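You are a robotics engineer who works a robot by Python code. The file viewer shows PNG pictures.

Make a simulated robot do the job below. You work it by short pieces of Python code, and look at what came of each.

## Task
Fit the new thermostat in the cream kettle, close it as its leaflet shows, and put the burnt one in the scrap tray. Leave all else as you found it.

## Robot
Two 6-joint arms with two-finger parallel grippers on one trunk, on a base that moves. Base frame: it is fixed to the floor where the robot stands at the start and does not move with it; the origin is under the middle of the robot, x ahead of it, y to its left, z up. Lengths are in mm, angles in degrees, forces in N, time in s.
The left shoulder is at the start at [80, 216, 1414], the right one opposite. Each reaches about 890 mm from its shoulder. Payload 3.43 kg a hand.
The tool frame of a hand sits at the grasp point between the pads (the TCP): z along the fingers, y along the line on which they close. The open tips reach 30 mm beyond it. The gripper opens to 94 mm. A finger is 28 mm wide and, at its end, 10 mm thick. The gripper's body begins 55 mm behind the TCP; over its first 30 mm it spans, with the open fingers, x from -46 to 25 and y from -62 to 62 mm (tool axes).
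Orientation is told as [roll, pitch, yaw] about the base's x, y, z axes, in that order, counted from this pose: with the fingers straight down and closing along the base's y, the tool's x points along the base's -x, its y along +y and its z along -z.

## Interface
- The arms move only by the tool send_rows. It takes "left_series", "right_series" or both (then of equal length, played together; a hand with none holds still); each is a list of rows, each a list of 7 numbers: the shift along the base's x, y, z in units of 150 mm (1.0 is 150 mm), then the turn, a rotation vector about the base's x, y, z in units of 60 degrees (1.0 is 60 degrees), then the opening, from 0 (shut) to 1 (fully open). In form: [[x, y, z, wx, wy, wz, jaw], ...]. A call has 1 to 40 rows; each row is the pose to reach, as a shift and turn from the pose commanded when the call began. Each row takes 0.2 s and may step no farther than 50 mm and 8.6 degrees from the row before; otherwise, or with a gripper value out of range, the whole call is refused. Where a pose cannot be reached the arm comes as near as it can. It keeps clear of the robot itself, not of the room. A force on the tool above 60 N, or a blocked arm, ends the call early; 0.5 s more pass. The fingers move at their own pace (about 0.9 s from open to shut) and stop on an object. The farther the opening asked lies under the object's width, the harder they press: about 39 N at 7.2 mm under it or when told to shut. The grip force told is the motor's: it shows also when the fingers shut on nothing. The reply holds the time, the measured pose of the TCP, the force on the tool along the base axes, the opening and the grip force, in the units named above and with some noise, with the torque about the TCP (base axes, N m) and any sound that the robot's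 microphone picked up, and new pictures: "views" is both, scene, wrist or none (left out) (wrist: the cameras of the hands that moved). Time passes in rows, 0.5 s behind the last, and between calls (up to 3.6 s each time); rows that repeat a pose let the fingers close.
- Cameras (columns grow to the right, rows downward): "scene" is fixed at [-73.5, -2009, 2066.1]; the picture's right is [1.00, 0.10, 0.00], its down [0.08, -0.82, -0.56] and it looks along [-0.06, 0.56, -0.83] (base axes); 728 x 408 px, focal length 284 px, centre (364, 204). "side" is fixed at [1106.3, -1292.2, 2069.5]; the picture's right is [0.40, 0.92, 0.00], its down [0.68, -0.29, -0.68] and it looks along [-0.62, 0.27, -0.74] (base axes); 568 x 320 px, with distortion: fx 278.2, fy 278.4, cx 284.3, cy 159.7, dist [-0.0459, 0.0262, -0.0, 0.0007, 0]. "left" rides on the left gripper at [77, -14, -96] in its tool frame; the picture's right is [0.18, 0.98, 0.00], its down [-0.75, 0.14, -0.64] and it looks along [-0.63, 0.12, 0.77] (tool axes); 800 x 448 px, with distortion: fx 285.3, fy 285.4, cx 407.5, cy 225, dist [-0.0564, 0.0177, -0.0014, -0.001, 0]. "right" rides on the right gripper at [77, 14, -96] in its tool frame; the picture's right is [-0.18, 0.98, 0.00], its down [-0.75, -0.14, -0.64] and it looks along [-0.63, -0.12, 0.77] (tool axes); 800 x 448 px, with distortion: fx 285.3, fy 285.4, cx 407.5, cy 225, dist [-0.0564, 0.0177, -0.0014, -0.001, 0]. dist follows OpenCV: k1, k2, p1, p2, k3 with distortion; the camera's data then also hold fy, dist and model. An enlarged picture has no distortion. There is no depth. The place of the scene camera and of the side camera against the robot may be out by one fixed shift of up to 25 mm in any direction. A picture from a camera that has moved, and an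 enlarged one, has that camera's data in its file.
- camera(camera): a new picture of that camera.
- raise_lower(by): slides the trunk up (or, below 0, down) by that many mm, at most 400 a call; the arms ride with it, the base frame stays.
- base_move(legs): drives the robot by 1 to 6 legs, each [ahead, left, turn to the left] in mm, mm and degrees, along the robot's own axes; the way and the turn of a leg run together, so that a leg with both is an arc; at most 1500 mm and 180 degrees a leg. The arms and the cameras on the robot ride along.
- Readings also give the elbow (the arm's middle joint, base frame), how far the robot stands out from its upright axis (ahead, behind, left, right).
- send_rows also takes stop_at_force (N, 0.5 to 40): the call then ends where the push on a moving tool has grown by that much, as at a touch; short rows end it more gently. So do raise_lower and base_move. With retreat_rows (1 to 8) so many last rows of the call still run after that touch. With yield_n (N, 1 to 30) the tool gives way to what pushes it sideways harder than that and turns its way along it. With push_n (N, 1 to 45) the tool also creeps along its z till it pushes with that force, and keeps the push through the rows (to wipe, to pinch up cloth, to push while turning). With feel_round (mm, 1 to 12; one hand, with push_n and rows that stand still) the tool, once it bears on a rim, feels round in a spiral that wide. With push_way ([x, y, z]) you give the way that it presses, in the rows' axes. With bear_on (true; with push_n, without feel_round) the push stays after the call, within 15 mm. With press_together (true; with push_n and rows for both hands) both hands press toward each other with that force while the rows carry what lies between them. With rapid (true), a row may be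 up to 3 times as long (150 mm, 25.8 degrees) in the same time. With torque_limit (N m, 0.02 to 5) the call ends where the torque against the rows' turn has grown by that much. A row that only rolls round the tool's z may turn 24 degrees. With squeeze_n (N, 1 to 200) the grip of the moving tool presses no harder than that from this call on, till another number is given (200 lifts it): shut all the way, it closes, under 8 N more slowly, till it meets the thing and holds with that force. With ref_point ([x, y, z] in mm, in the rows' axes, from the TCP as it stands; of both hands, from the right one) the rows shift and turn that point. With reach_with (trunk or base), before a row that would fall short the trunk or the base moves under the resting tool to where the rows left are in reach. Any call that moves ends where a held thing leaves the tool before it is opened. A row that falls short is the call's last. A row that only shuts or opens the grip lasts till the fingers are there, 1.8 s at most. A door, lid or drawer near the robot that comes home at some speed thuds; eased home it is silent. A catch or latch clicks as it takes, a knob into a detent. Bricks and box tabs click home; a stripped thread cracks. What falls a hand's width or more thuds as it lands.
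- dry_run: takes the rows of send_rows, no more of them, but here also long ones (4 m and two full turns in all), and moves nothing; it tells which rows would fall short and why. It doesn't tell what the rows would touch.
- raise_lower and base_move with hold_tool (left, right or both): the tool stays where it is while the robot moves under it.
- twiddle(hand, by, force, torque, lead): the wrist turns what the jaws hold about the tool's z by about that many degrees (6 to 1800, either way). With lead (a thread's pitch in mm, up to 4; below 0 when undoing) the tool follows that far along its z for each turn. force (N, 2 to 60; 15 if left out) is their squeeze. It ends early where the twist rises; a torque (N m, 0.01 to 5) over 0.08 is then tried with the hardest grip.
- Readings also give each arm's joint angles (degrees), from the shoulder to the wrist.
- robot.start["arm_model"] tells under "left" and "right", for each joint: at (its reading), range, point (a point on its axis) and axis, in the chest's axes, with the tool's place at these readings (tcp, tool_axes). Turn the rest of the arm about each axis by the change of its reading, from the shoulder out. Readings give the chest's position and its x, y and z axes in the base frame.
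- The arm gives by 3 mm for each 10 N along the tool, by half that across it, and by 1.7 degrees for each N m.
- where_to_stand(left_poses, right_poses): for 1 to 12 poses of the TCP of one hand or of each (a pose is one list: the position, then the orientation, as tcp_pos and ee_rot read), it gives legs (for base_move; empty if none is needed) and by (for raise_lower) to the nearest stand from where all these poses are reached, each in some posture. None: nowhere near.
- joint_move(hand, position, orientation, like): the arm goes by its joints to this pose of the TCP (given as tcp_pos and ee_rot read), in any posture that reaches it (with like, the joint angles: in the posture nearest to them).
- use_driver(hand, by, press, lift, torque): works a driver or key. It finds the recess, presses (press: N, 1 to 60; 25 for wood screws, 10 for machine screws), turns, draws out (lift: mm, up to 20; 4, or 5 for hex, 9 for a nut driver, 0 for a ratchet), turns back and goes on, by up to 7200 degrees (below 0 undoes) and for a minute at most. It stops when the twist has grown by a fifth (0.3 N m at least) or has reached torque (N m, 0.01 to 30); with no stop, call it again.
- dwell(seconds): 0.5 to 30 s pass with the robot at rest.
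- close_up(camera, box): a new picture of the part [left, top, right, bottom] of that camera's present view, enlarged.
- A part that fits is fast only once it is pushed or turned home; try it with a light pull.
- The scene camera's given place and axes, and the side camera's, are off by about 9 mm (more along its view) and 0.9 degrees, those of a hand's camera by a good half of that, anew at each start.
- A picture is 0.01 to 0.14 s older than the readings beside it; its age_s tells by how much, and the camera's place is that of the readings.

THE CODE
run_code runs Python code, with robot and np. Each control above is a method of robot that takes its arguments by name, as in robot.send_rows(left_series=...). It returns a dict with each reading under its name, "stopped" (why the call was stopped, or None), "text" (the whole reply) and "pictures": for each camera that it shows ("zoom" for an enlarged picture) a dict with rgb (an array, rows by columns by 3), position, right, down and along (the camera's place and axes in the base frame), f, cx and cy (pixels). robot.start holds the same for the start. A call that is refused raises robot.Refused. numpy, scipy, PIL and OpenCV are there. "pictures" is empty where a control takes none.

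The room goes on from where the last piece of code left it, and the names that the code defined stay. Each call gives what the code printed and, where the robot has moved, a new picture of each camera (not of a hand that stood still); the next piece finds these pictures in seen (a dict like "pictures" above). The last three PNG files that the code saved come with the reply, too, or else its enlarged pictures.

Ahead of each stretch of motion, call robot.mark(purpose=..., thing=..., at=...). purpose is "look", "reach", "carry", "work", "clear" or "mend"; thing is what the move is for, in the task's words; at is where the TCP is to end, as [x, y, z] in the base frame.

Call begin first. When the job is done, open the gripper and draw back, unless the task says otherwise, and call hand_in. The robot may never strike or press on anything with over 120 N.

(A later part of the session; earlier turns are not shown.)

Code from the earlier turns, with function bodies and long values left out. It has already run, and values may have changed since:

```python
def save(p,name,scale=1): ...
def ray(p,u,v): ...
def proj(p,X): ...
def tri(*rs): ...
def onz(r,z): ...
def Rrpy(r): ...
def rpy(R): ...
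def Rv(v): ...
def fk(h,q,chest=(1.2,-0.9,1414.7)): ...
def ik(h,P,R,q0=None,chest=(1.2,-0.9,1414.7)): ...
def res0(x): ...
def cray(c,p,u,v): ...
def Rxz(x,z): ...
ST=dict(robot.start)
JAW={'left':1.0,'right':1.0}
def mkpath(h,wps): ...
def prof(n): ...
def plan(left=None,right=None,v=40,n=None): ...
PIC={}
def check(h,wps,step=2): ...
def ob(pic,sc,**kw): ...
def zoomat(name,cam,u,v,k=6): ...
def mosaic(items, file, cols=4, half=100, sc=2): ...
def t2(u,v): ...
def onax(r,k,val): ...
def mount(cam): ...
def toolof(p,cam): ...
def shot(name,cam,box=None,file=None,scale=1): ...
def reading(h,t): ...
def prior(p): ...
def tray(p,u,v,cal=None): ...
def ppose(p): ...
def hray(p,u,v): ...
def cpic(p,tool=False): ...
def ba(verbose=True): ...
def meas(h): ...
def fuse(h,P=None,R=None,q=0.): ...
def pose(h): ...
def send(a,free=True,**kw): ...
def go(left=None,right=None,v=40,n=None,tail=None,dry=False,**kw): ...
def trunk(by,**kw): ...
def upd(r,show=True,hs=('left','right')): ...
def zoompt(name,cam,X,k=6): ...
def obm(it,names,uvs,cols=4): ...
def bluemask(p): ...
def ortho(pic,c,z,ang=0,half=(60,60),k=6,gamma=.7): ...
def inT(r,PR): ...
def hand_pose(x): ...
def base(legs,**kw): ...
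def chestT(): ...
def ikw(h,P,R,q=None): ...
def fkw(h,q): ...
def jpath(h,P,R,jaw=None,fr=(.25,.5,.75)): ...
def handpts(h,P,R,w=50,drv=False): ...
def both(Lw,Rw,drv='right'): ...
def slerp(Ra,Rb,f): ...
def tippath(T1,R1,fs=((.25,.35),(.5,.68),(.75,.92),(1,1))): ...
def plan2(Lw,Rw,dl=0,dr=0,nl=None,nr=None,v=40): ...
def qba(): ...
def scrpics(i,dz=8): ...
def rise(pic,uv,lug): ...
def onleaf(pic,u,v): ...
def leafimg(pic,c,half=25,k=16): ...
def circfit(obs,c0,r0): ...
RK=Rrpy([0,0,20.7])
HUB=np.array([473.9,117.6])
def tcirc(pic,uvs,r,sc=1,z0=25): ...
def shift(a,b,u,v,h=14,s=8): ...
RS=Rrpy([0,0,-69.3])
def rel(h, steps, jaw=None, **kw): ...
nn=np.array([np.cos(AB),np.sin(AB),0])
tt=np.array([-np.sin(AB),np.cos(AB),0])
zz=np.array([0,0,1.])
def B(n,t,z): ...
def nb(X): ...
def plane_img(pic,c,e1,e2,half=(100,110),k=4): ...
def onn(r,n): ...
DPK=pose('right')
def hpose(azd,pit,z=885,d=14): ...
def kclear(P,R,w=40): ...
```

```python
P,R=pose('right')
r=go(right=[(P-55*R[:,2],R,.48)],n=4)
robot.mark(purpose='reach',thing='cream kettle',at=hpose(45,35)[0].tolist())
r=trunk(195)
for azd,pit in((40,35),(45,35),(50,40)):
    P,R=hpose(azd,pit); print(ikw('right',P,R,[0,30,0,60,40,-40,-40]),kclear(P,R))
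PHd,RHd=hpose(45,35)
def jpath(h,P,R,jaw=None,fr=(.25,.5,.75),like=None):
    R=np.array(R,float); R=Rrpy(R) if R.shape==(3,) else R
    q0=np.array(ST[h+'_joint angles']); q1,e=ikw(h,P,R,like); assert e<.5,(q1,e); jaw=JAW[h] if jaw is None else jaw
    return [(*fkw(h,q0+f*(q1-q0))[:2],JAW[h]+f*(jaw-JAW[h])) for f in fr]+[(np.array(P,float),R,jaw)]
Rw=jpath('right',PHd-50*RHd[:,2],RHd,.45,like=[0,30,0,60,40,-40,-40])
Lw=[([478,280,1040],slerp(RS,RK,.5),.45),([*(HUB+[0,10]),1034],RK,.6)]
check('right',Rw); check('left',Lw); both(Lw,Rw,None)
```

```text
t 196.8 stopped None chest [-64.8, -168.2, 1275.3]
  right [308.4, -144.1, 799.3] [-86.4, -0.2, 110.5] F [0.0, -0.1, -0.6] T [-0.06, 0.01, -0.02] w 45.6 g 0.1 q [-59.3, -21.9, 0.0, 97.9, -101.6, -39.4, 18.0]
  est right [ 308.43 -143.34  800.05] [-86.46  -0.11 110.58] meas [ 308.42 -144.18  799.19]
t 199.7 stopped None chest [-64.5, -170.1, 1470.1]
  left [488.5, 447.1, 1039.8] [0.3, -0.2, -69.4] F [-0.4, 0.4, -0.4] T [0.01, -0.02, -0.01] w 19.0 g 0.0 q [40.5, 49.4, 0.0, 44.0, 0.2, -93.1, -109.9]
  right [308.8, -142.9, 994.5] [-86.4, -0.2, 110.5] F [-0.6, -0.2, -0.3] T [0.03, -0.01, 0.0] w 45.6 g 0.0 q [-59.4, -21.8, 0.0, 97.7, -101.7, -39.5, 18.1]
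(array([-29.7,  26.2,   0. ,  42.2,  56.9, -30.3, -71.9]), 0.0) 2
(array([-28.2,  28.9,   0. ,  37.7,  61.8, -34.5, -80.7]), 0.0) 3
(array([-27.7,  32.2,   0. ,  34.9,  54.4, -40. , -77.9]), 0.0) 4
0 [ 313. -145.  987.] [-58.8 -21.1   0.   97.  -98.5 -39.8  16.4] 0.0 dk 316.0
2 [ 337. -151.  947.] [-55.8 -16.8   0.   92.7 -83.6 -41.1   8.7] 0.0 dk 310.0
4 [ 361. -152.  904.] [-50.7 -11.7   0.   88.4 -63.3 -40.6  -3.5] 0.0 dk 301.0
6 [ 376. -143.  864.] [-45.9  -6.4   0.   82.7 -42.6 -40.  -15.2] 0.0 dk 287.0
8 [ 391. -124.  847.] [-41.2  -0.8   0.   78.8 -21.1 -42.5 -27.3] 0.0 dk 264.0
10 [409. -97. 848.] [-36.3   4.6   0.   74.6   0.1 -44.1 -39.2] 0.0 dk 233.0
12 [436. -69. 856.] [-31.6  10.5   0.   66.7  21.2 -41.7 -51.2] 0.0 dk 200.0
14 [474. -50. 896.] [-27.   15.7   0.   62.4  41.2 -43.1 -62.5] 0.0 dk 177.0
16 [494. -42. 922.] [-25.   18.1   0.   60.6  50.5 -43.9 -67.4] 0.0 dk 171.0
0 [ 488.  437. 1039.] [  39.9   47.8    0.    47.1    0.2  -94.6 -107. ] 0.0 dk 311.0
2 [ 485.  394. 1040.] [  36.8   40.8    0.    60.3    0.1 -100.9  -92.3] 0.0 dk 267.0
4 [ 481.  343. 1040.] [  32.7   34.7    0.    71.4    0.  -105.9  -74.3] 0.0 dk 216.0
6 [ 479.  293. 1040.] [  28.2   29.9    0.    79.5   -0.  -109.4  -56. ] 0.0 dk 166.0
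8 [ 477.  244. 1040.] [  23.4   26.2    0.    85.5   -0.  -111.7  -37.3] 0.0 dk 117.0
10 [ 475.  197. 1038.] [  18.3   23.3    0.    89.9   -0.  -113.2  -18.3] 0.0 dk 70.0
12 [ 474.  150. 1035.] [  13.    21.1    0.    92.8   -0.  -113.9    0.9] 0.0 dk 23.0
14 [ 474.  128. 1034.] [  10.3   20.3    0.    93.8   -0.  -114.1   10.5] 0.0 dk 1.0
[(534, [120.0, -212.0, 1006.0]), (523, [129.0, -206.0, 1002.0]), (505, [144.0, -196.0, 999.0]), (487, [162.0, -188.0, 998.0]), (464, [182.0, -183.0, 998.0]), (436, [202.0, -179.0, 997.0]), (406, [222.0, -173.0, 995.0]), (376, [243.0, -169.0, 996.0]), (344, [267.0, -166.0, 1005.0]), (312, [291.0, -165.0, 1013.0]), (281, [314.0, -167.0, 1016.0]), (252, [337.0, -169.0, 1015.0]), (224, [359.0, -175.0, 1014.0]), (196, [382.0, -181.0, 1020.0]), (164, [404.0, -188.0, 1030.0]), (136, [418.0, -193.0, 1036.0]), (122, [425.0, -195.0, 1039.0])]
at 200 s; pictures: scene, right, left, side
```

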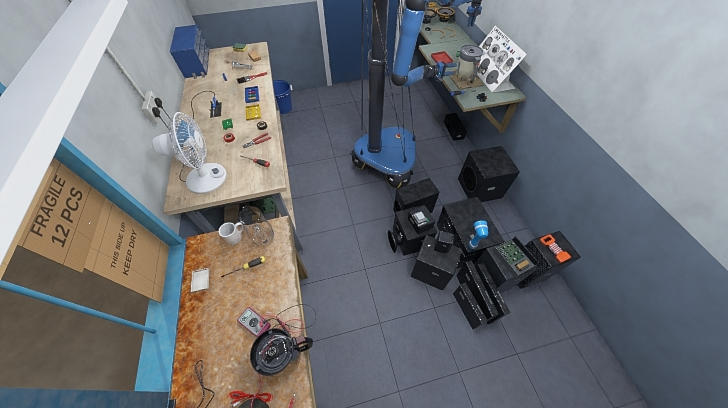

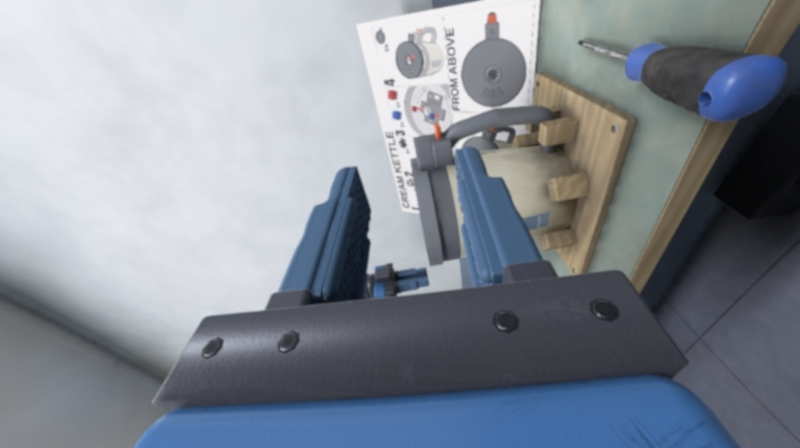

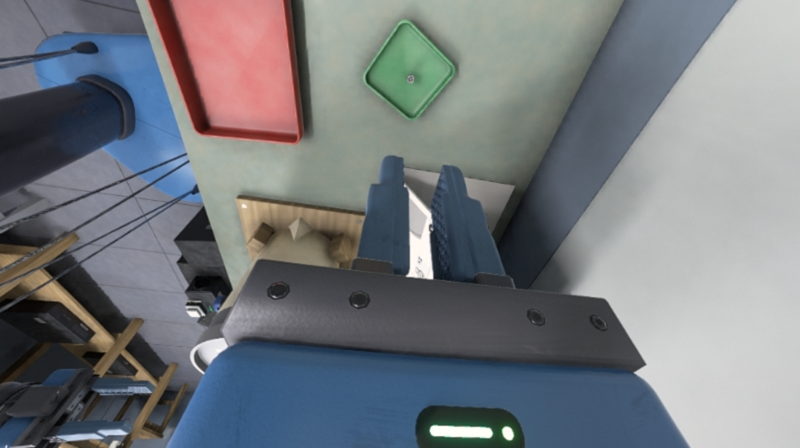

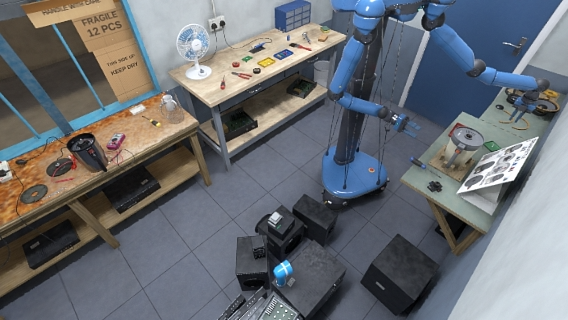

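```python
PHd,RHd=hpose(50,38); Ppre=PHd-50*RHd[:,2]
Rw=jpath('right',Ppre,RHd,.42,like=[0,30,0,60,40,-40,-40]); P=pose('right')[0]
Rw=[(P+f*(Ppre-P),w[1],w[2]) for f,w in zip((.25,.5,.75,1),Rw)]
HUB=np.array([473.8,116.8])
Lw=[([478,280,1040],slerp(RS,RK,.5),.45),([*(HUB+[0,22]),1034],slerp(RS,RK,.97),.6),([*HUB,1028],RK,.62),([*HUB,1018],RK,.62)]
check('right',Rw,1)
a=plan2(Lw,Rw,nl=19,nr=19); t=robot.dry_run(**a)['text']; print(t)
if 'every row' in t:
    r=send(a)
    shot('L31c','left',[200,30,640,290],'a.png',1.5); shot('R31h','right',[260,0,580,260],'b.png',1.5)
```

```text
0 [ 311. -141.  994.] [-59.8 -21.    0.   98.3 -96.8 -40.7  14.3] 0.0 dk 313.0
1 [ 319. -137.  991.] [-60.3 -19.4   0.   98.9 -88.5 -43.2   8.1] 0.0 dk 307.0
2 [ 330. -131.  987.] [-60.3 -16.6   0.   99.5 -77.5 -47.    0.1] 0.0 dk 296.0
3 [ 341. -125.  983.] [-59.2 -13.6   0.   99.9 -67.3 -50.6  -7.1] 0.0 dk 285.0
4 [ 354. -119.  978.] [-57.2 -10.5   0.  100.1 -57.4 -53.7 -14. ] 0.0 dk 274.0
5 [ 366. -112.  974.] [-54.5  -7.4   0.  100.  -47.8 -56.5 -20.4] 0.0 dk 262.0
6 [ 378. -106.  969.] [-51.7  -4.3   0.   99.3 -39.  -59.4 -25.1] 0.0 dk 252.0
7 [ 390. -100.  965.] [-48.8  -1.1   0.   97.9 -30.9 -62.3 -28.7] 0.0 dk 241.0
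8 [403. -93. 960.] [-45.7   2.3   0.   95.7 -23.1 -64.8 -31.6] 0.0 dk 231.0
9 [416. -86. 955.] [-42.4   5.4   0.   93.  -15.  -66.1 -34.5] 0.0 dk 221.0
10 [428. -80. 951.] [-39.1   7.9   0.   90.1  -6.7 -66.3 -37.6] 0.0 dk 212.0
11 [440. -73. 946.] [-35.8  10.3   0.   86.5   1.7 -65.4 -40.8] 0.0 dk 203.0
12 [453. -66. 941.] [-32.8  12.6   0.   82.   10.  -63.1 -44.2] 0.0 dk 194.0
13 [467. -59. 936.] [-30.1  14.8   0.   76.9  18.6 -59.9 -48.4] 0.0 dk 187.0
14 [478. -53. 932.] [-27.8  16.8   0.   71.4  27.7 -56.5 -53.8] 0.0 dk 180.0
15 [489. -48. 928.] [-25.7  19.    0.   65.1  37.6 -53.1 -60.7] 0.0 dk 175.0
16 [496. -44. 926.] [-24.5  20.5   0.   60.5  44.9 -50.8 -66.3] 0.0 dk 172.0
17 [499. -42. 924.] [-24.   21.3   0.   57.9  48.7 -49.8 -69.5] 0.0 dk 171.0
every row is in reach
t 204.0 stopped None chest [-64.7, -169.9, 1470.2]
  left [471.4, 118.5, 1018.8] [-0.3, -0.1, 20.8] F [0.7, -0.5, -0.3] T [-0.01, 0.01, -0.01] w 57.0 g 0.1 q [9.2, 19.1, 0.0, 93.0, 0.1, -112.1, 11.7]
  right [500.1, -42.5, 923.0] [-0.2, -51.8, 70.9] F [0.4, 1.3, -0.6] T [0.01, 0.0, -0.03] w 39.4 g 0.2 q [-24.0, 21.3, 0.0, 57.9, 48.6, -49.8, -69.5]
  est left [ 471.84  118.01 1019.32] [-0.2  -0.03 20.73] meas [ 471.71  118.09 1019.41]
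  est right [499.99 -42.49 923.91] [ -0.21 -51.81  70.94] meas [500.06 -42.52 923.86]
at 204 s; pictures: scene, right, left, side, a.png, b.png
```

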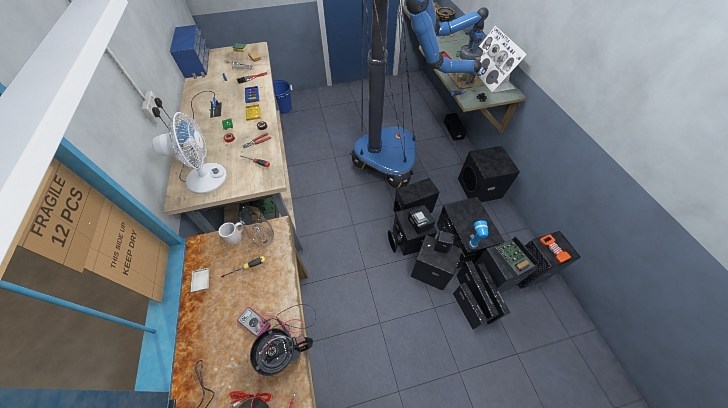

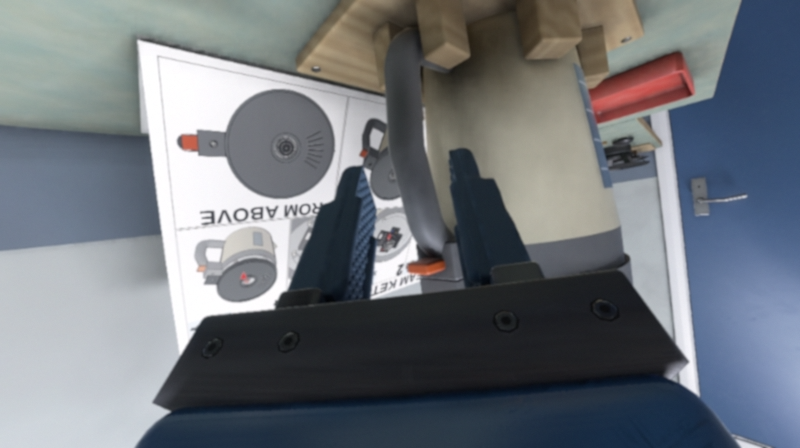

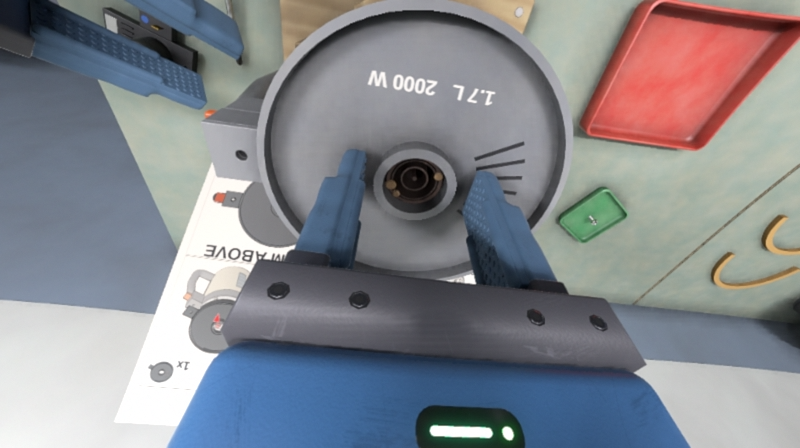

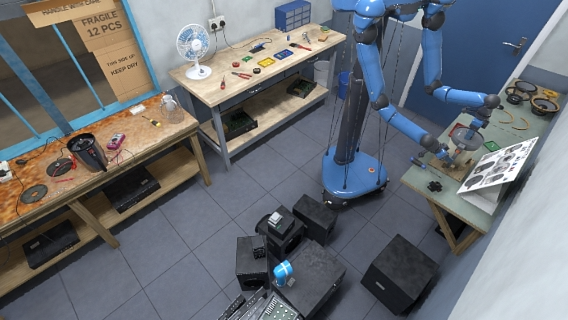

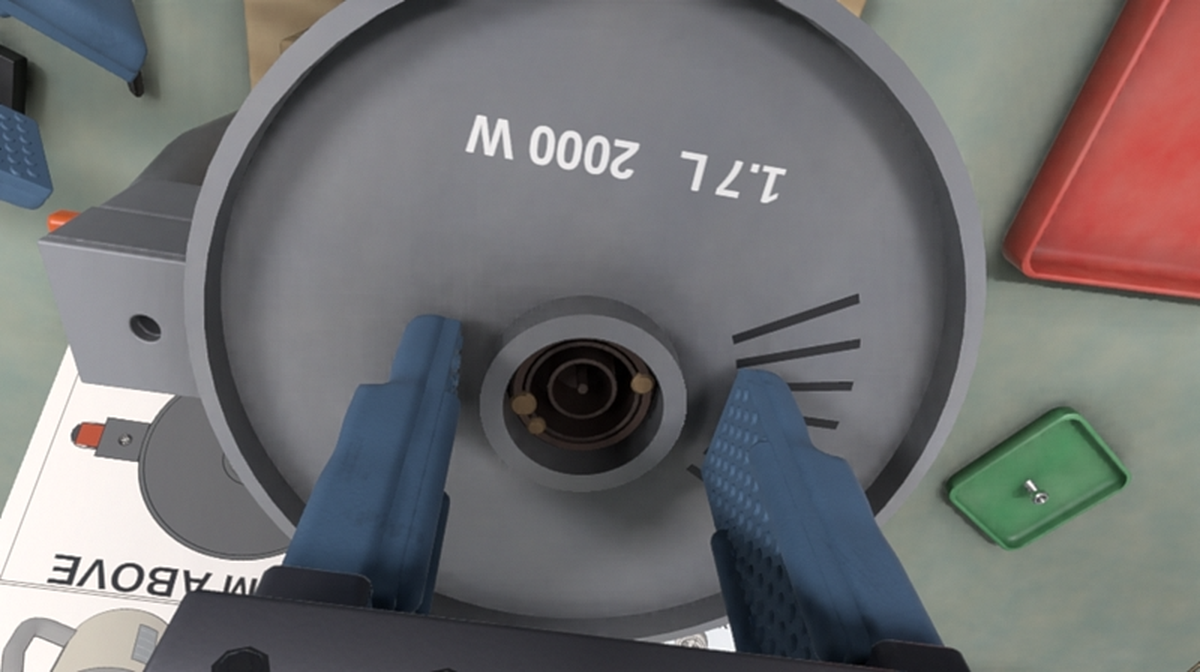

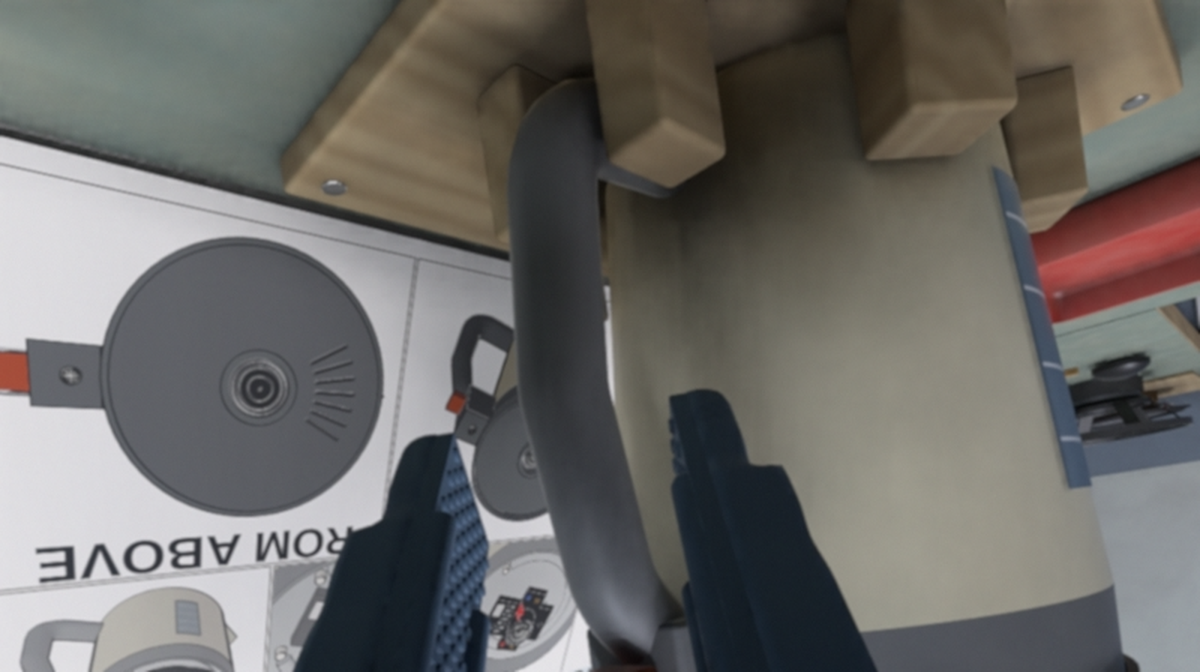

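```python
print([onn(hray('R31h',u/1.5,v/1.5),484.7) for u,v in[(557,280),(563,390),(590,500)]])
hb,e=tcirc('L31c',[(583,314),(481,400),(687,400),(583,491),(511,466),(655,466),(511,339),(657,341)],22,1.5); print(hb,e)
PHd,RHd=hpose(50,38,879,16); hc=B(*onn(hray('R31h',563/1.5,385/1.5),484.7)); PHd=PHd+RHd[:,1]*((hc-PHd)@RHd[:,1]); print(nb(PHd))
P,R=pose('left'); PG=P+R@(hb-[0,0,22.9])
a=plan2([(PG,RK,.55)],[(PHd-20*RHd[:,2],RHd,.4),(PHd,RHd,.36)],nl=3,nr=6)
for k in a: a[k]=a[k]+[a[k][-1]]+[a[k][-1][:6]+[0]]*3
r=send(a,squeeze_n=200)
COV=pose('left'); shot('L32c','left',[200,30,640,290],'a.png',1.5); zoomat('S32','side',462,150); save(PIC['S32'],'b.png',2)
```

```text
[array([ 484.7 , -177.19,  855.9 ]), array([ 484.7 , -180.36,  882.2 ]), array([ 484.7 , -176.49,  908.28])]
[-0.21 -1.52 25.98] 0.2972203060707166
[ 478.14 -187.95  888.85]
t 206.8 stopped None chest [-64.4, -170.0, 1470.2]
  left [473.4, 116.1, 1015.0] [0.4, 0.1, 20.9] F [2.4, 2.3, 0.6] T [0.26, -0.01, 0.03] w 42.8 g 39.0 q [8.7, 19.1, 0.0, 92.2, -0.5, -111.3, 12.1]
  right [511.8, -6.8, 888.2] [0.2, -52.0, 70.5] F [-1.1, 0.0, 1.3] T [0.06, 0.17, 0.1] w 22.8 g 39.4 q [-27.0, 33.1, 0.0, 30.9, 60.9, -38.7, -85.0]
  * left_mean force: [0.94, 0.99, -0.12]
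  * right_mean force: [-0.77, -0.2, 0.25]
  est left [ 473.03  116.27 1015.5 ] [ 0.19  0.02 20.78] meas [ 473.49  115.88 1014.75]
  est right [512.98  -7.73 888.68] [  0.07 -51.98  70.65] meas [512.36  -8.14 888.53]
at 207 s; pictures: scene, right, left, side, a.png, b.png
```

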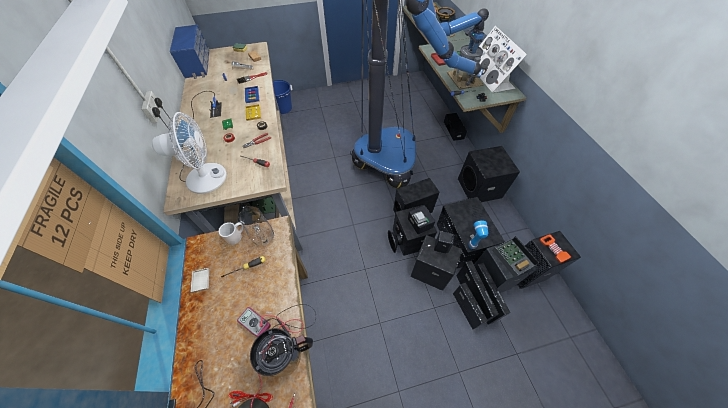

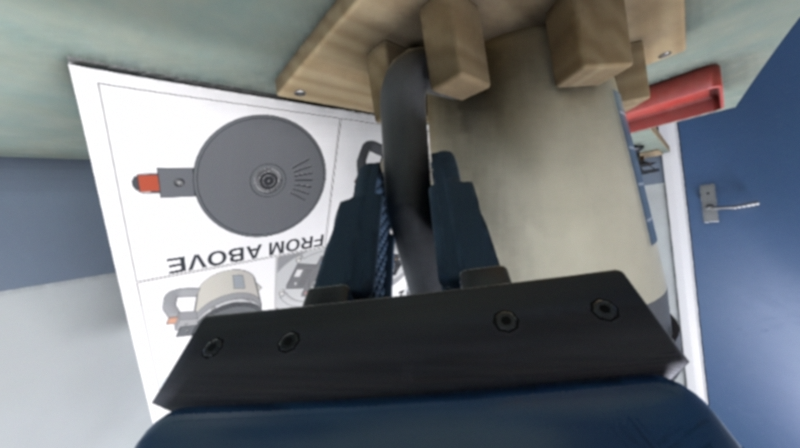

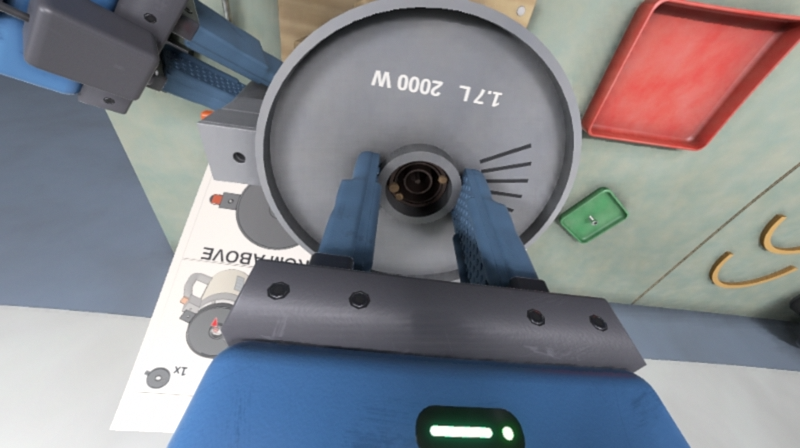

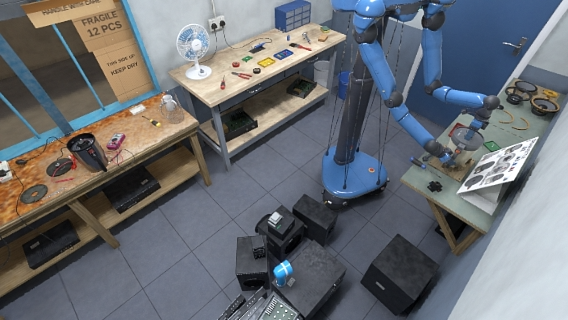

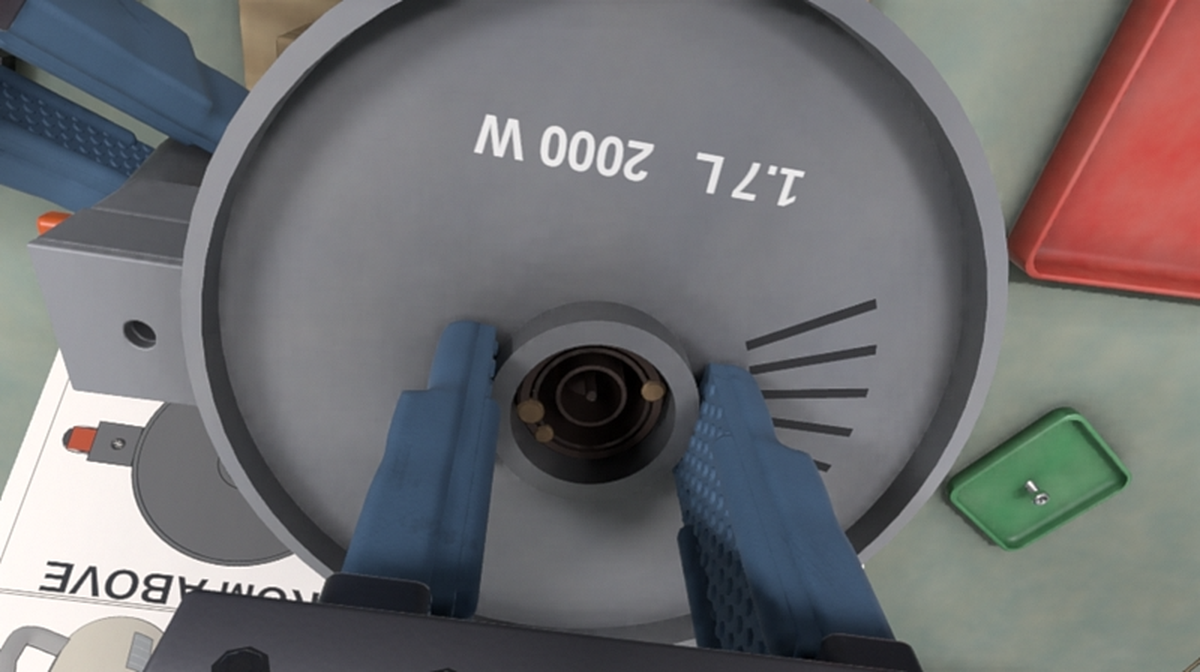

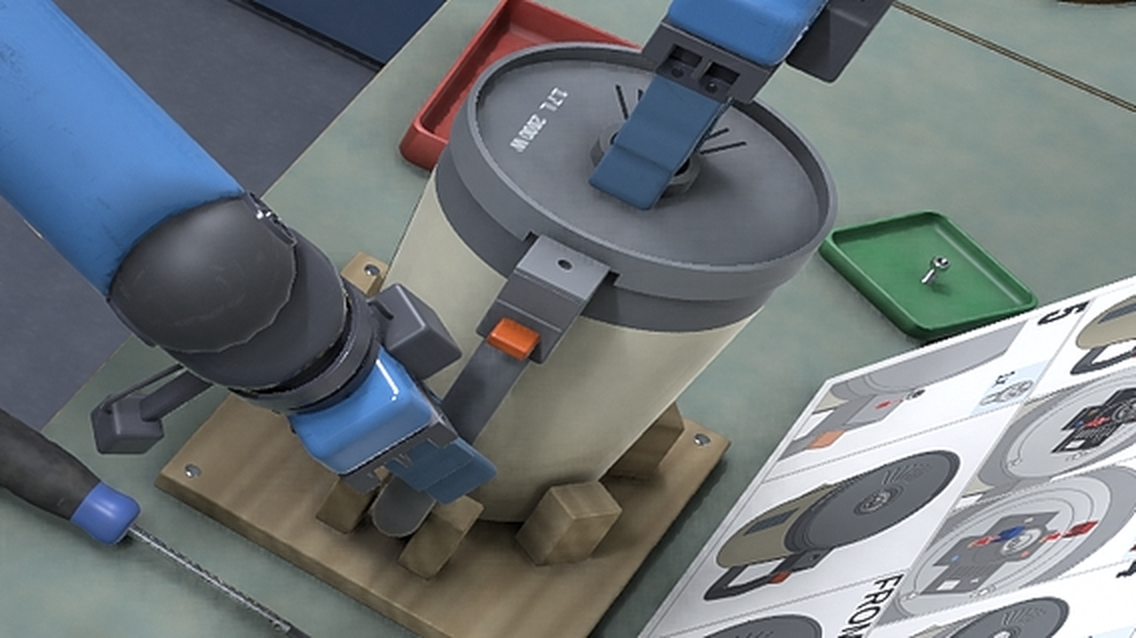

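```python
robot.mark(purpose='work',thing='kettle base cover',at=(COV[0]+[0,0,19]).tolist())
r=rel('left',[(0,0,z) for z in (2,4,7,10,13,16,19)],stop_at_force=26)
print(r['right_contact_force'],r['right_torque'],r['right_tcp_pos'],r['right_width'])
shot('L33c','left',[200,30,640,290],'a.png',1.5); zoomat('S33','side',462,150); save(PIC['S33'],'b.png',2); zoomat('C33','scene',474,56); save(PIC['C33'],'c.png',2)
```

```text
t 208.6 stopped None chest [-64.5, -170.4, 1470.2]
  left [473.7, 116.5, 1035.0] [0.1, 0.0, 20.8] F [-0.8, -0.1, 0.4] T [-0.03, -0.04, -0.03] w 42.8 g 39.2 q [8.9, 20.0, 0.0, 94.4, -0.1, -114.5, 12.0]
  * heard: pop
  est left [ 473.26  116.14 1034.63] [ 0.15  0.03 20.77] meas [ 473.67  115.92 1034.85]
[0.3, -0.2, 0.1] [0.1, 0.16, -0.02] [511.8, -7.1, 888.1] 22.8
at 209 s; pictures: scene, left, side, a.png, b.png, c.png
```

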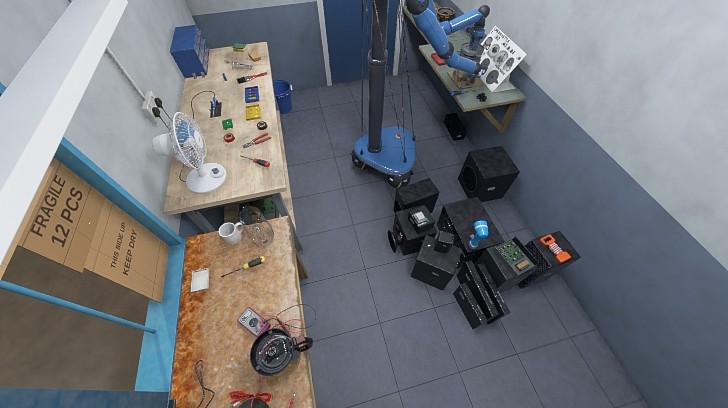

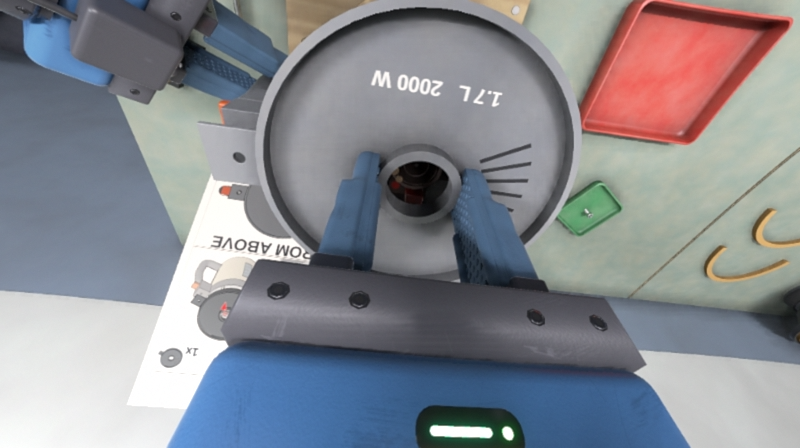

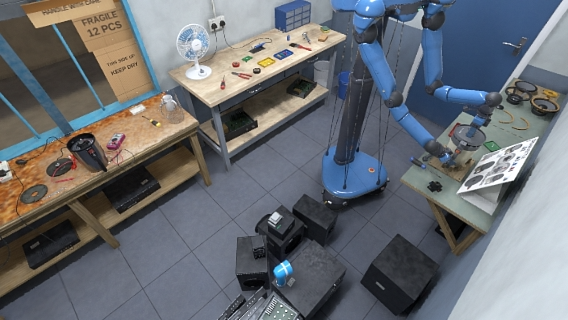

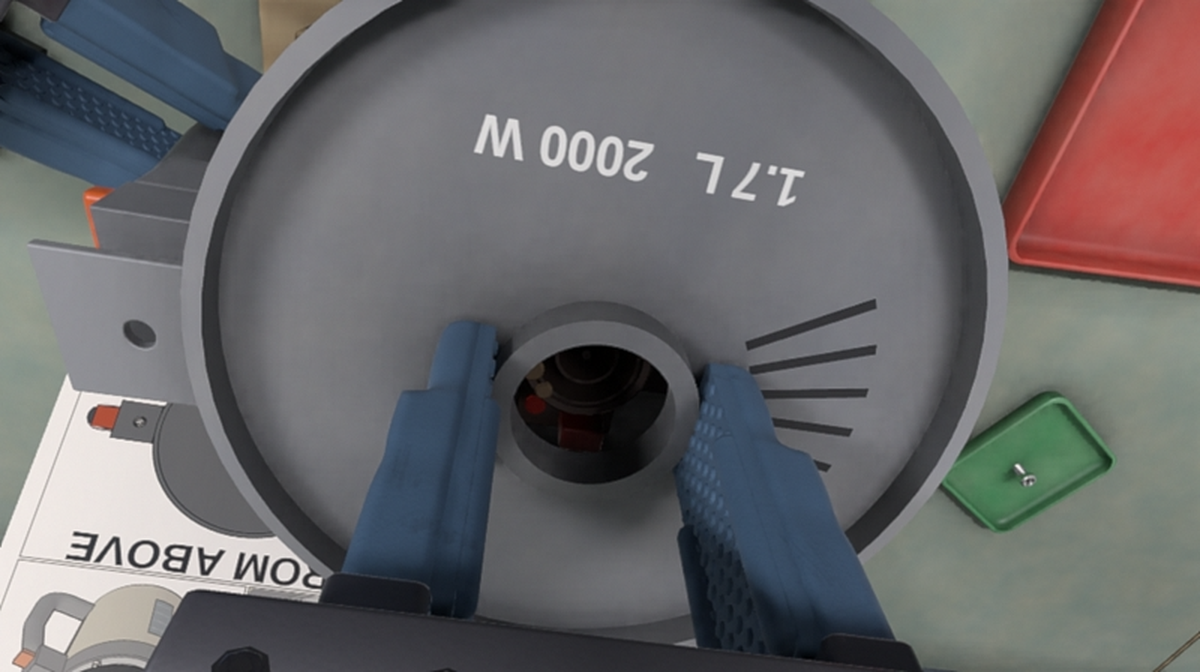

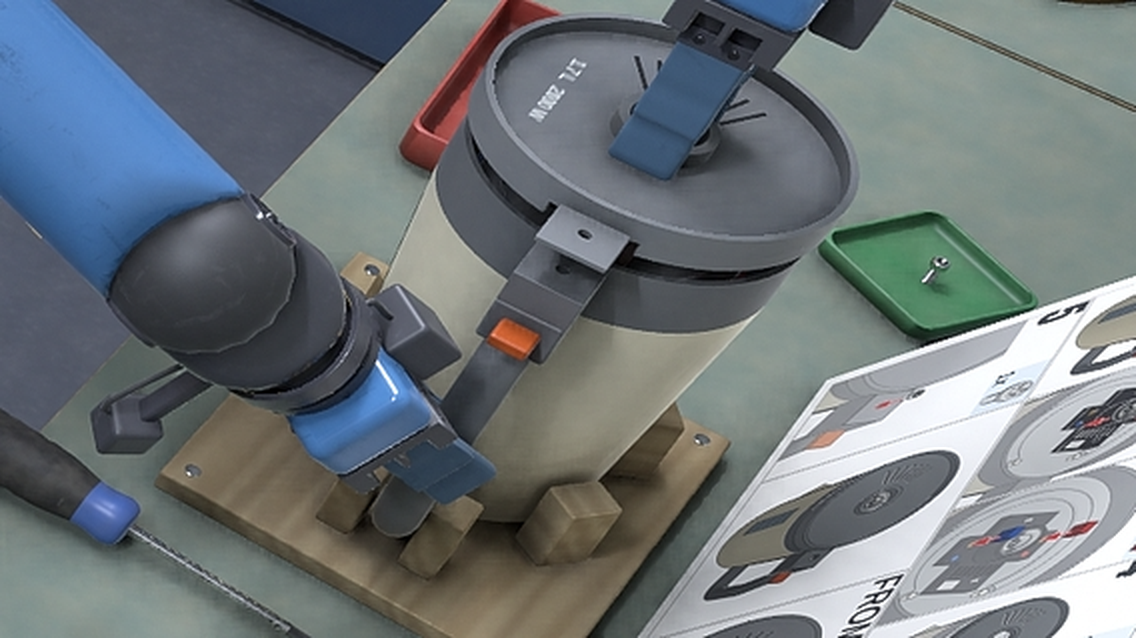

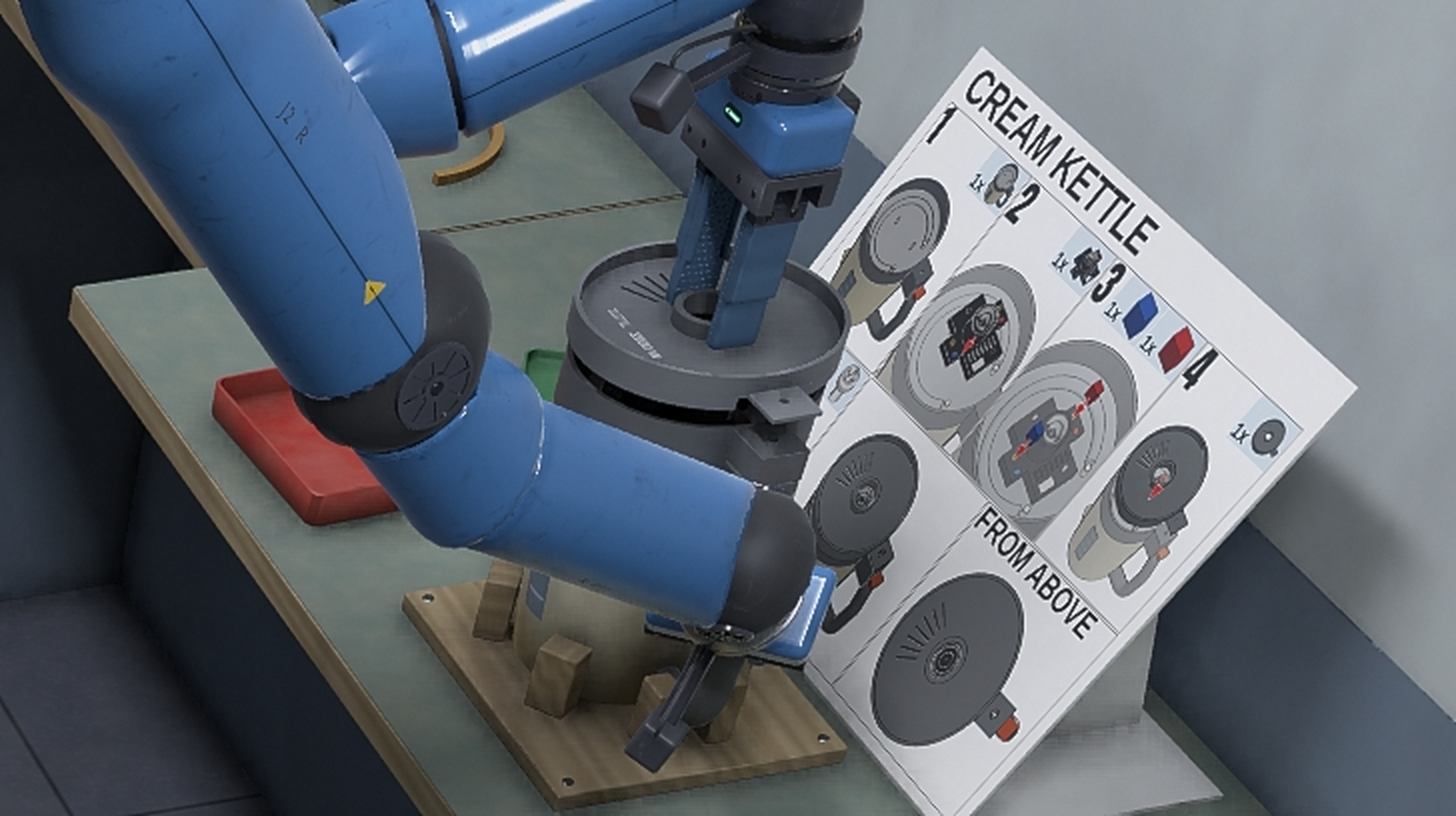

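```python
PC=B(455,398,897); RC=Rrpy([0,0,73])
robot.mark(purpose='carry',thing='kettle base cover',at=[PC[0],PC[1],822])
Lw=[([473,170,1040],RK),([440,330,1036],slerp(RK,RC,.35)),([360,460,975],slerp(RK,RC,.75)),(PC,RC)]
check('left',Lw,3)
a=plan(left=Lw,v=36); n=len(a['left_series']); a['right_series']=[[0]*6+[0]]*5+[[0]*6+[.38]]*(n-5)
t=robot.dry_run(**a)['text']; print(t)
if 'every row' in t:
    r=send(a); r=trunk(-66,hold_tool='right')
    shot('L34','left'); zoomat('S34','side',468,137); save(PIC['S34'],'b.png',2.5); zoomat('C34','scene',456,52); save(PIC['C34'],'c.png',2)
```

```text
0 [ 473.  129. 1036.] [  10.5   20.4    0.    94.1   -0.1 -114.5   10.3] 0.0 dk 2.0
3 [ 466.  234. 1039.] [  22.9   24.1    0.    88.8   -0.  -112.9    2.1] 0.0 dk 108.0
6 [ 433.  348. 1034.] [  36.1   28.2    0.    81.1   -0.  -109.3    5.6] 0.0 dk 225.0
9 [375. 441. 988.] [ 47.8  30.4   0.   69.3  -0.  -99.7   8.9] 0.0 dk 329.0
12 [309. 514. 923.] [ 58.1  35.4   0.   48.8  -0.  -84.3  11.4] 0.0 dk 421.0
14 [285. 533. 897.] [ 61.1  39.1   0.   37.3  -0.  -76.4  11.9] 0.0 dk 448.0
every row is in reach
t 212.3 stopped None chest [-64.6, -170.0, 1470.1]
  left [283.4, 530.4, 897.1] [0.1, -0.1, 73.0] F [1.0, -0.9, -0.7] T [-0.01, 0.0, 0.02] w 42.8 g 38.9 q [61.2, 38.0, 0.0, 39.6, -0.1, -77.5, 12.0]
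  right [512.0, -6.6, 888.1] [-0.2, -52.2, 71.0] F [0.0, 0.3, -0.8] T [-0.03, 0.05, 0.01] w 35.9 g 0.1 q [-27.0, 33.1, 0.0, 30.8, 61.3, -38.4, -85.6]
  est left [283.91 530.76 897.07] [ 0.07 -0.06 72.99] meas [283.83 530.65 897.08]
  est right [512.7   -7.69 888.61] [ -0.06 -52.05  70.8 ] meas [512.22  -7.63 888.49]
t 214.1 stopped None chest [-63.4, -170.4, 1405.3]
  left [283.7, 530.9, 832.0] [0.1, -0.1, 72.9] F [-0.6, 0.5, -1.5] T [-0.03, -0.01, 0.03] w 42.8 g 38.7 q [61.1, 38.0, 0.0, 39.6, -0.2, -77.4, 12.0]
  right [511.7, -6.4, 888.6] [-0.2, -52.2, 71.0] F [-0.5, -0.5, 0.0] T [-0.01, 0.0, 0.0] w 35.9 g 0.1 q [-27.1, 25.2, 0.0, 57.3, 45.7, -49.6, -64.0]
at 214 s; pictures: scene, right, left, side, b.png, c.png
```

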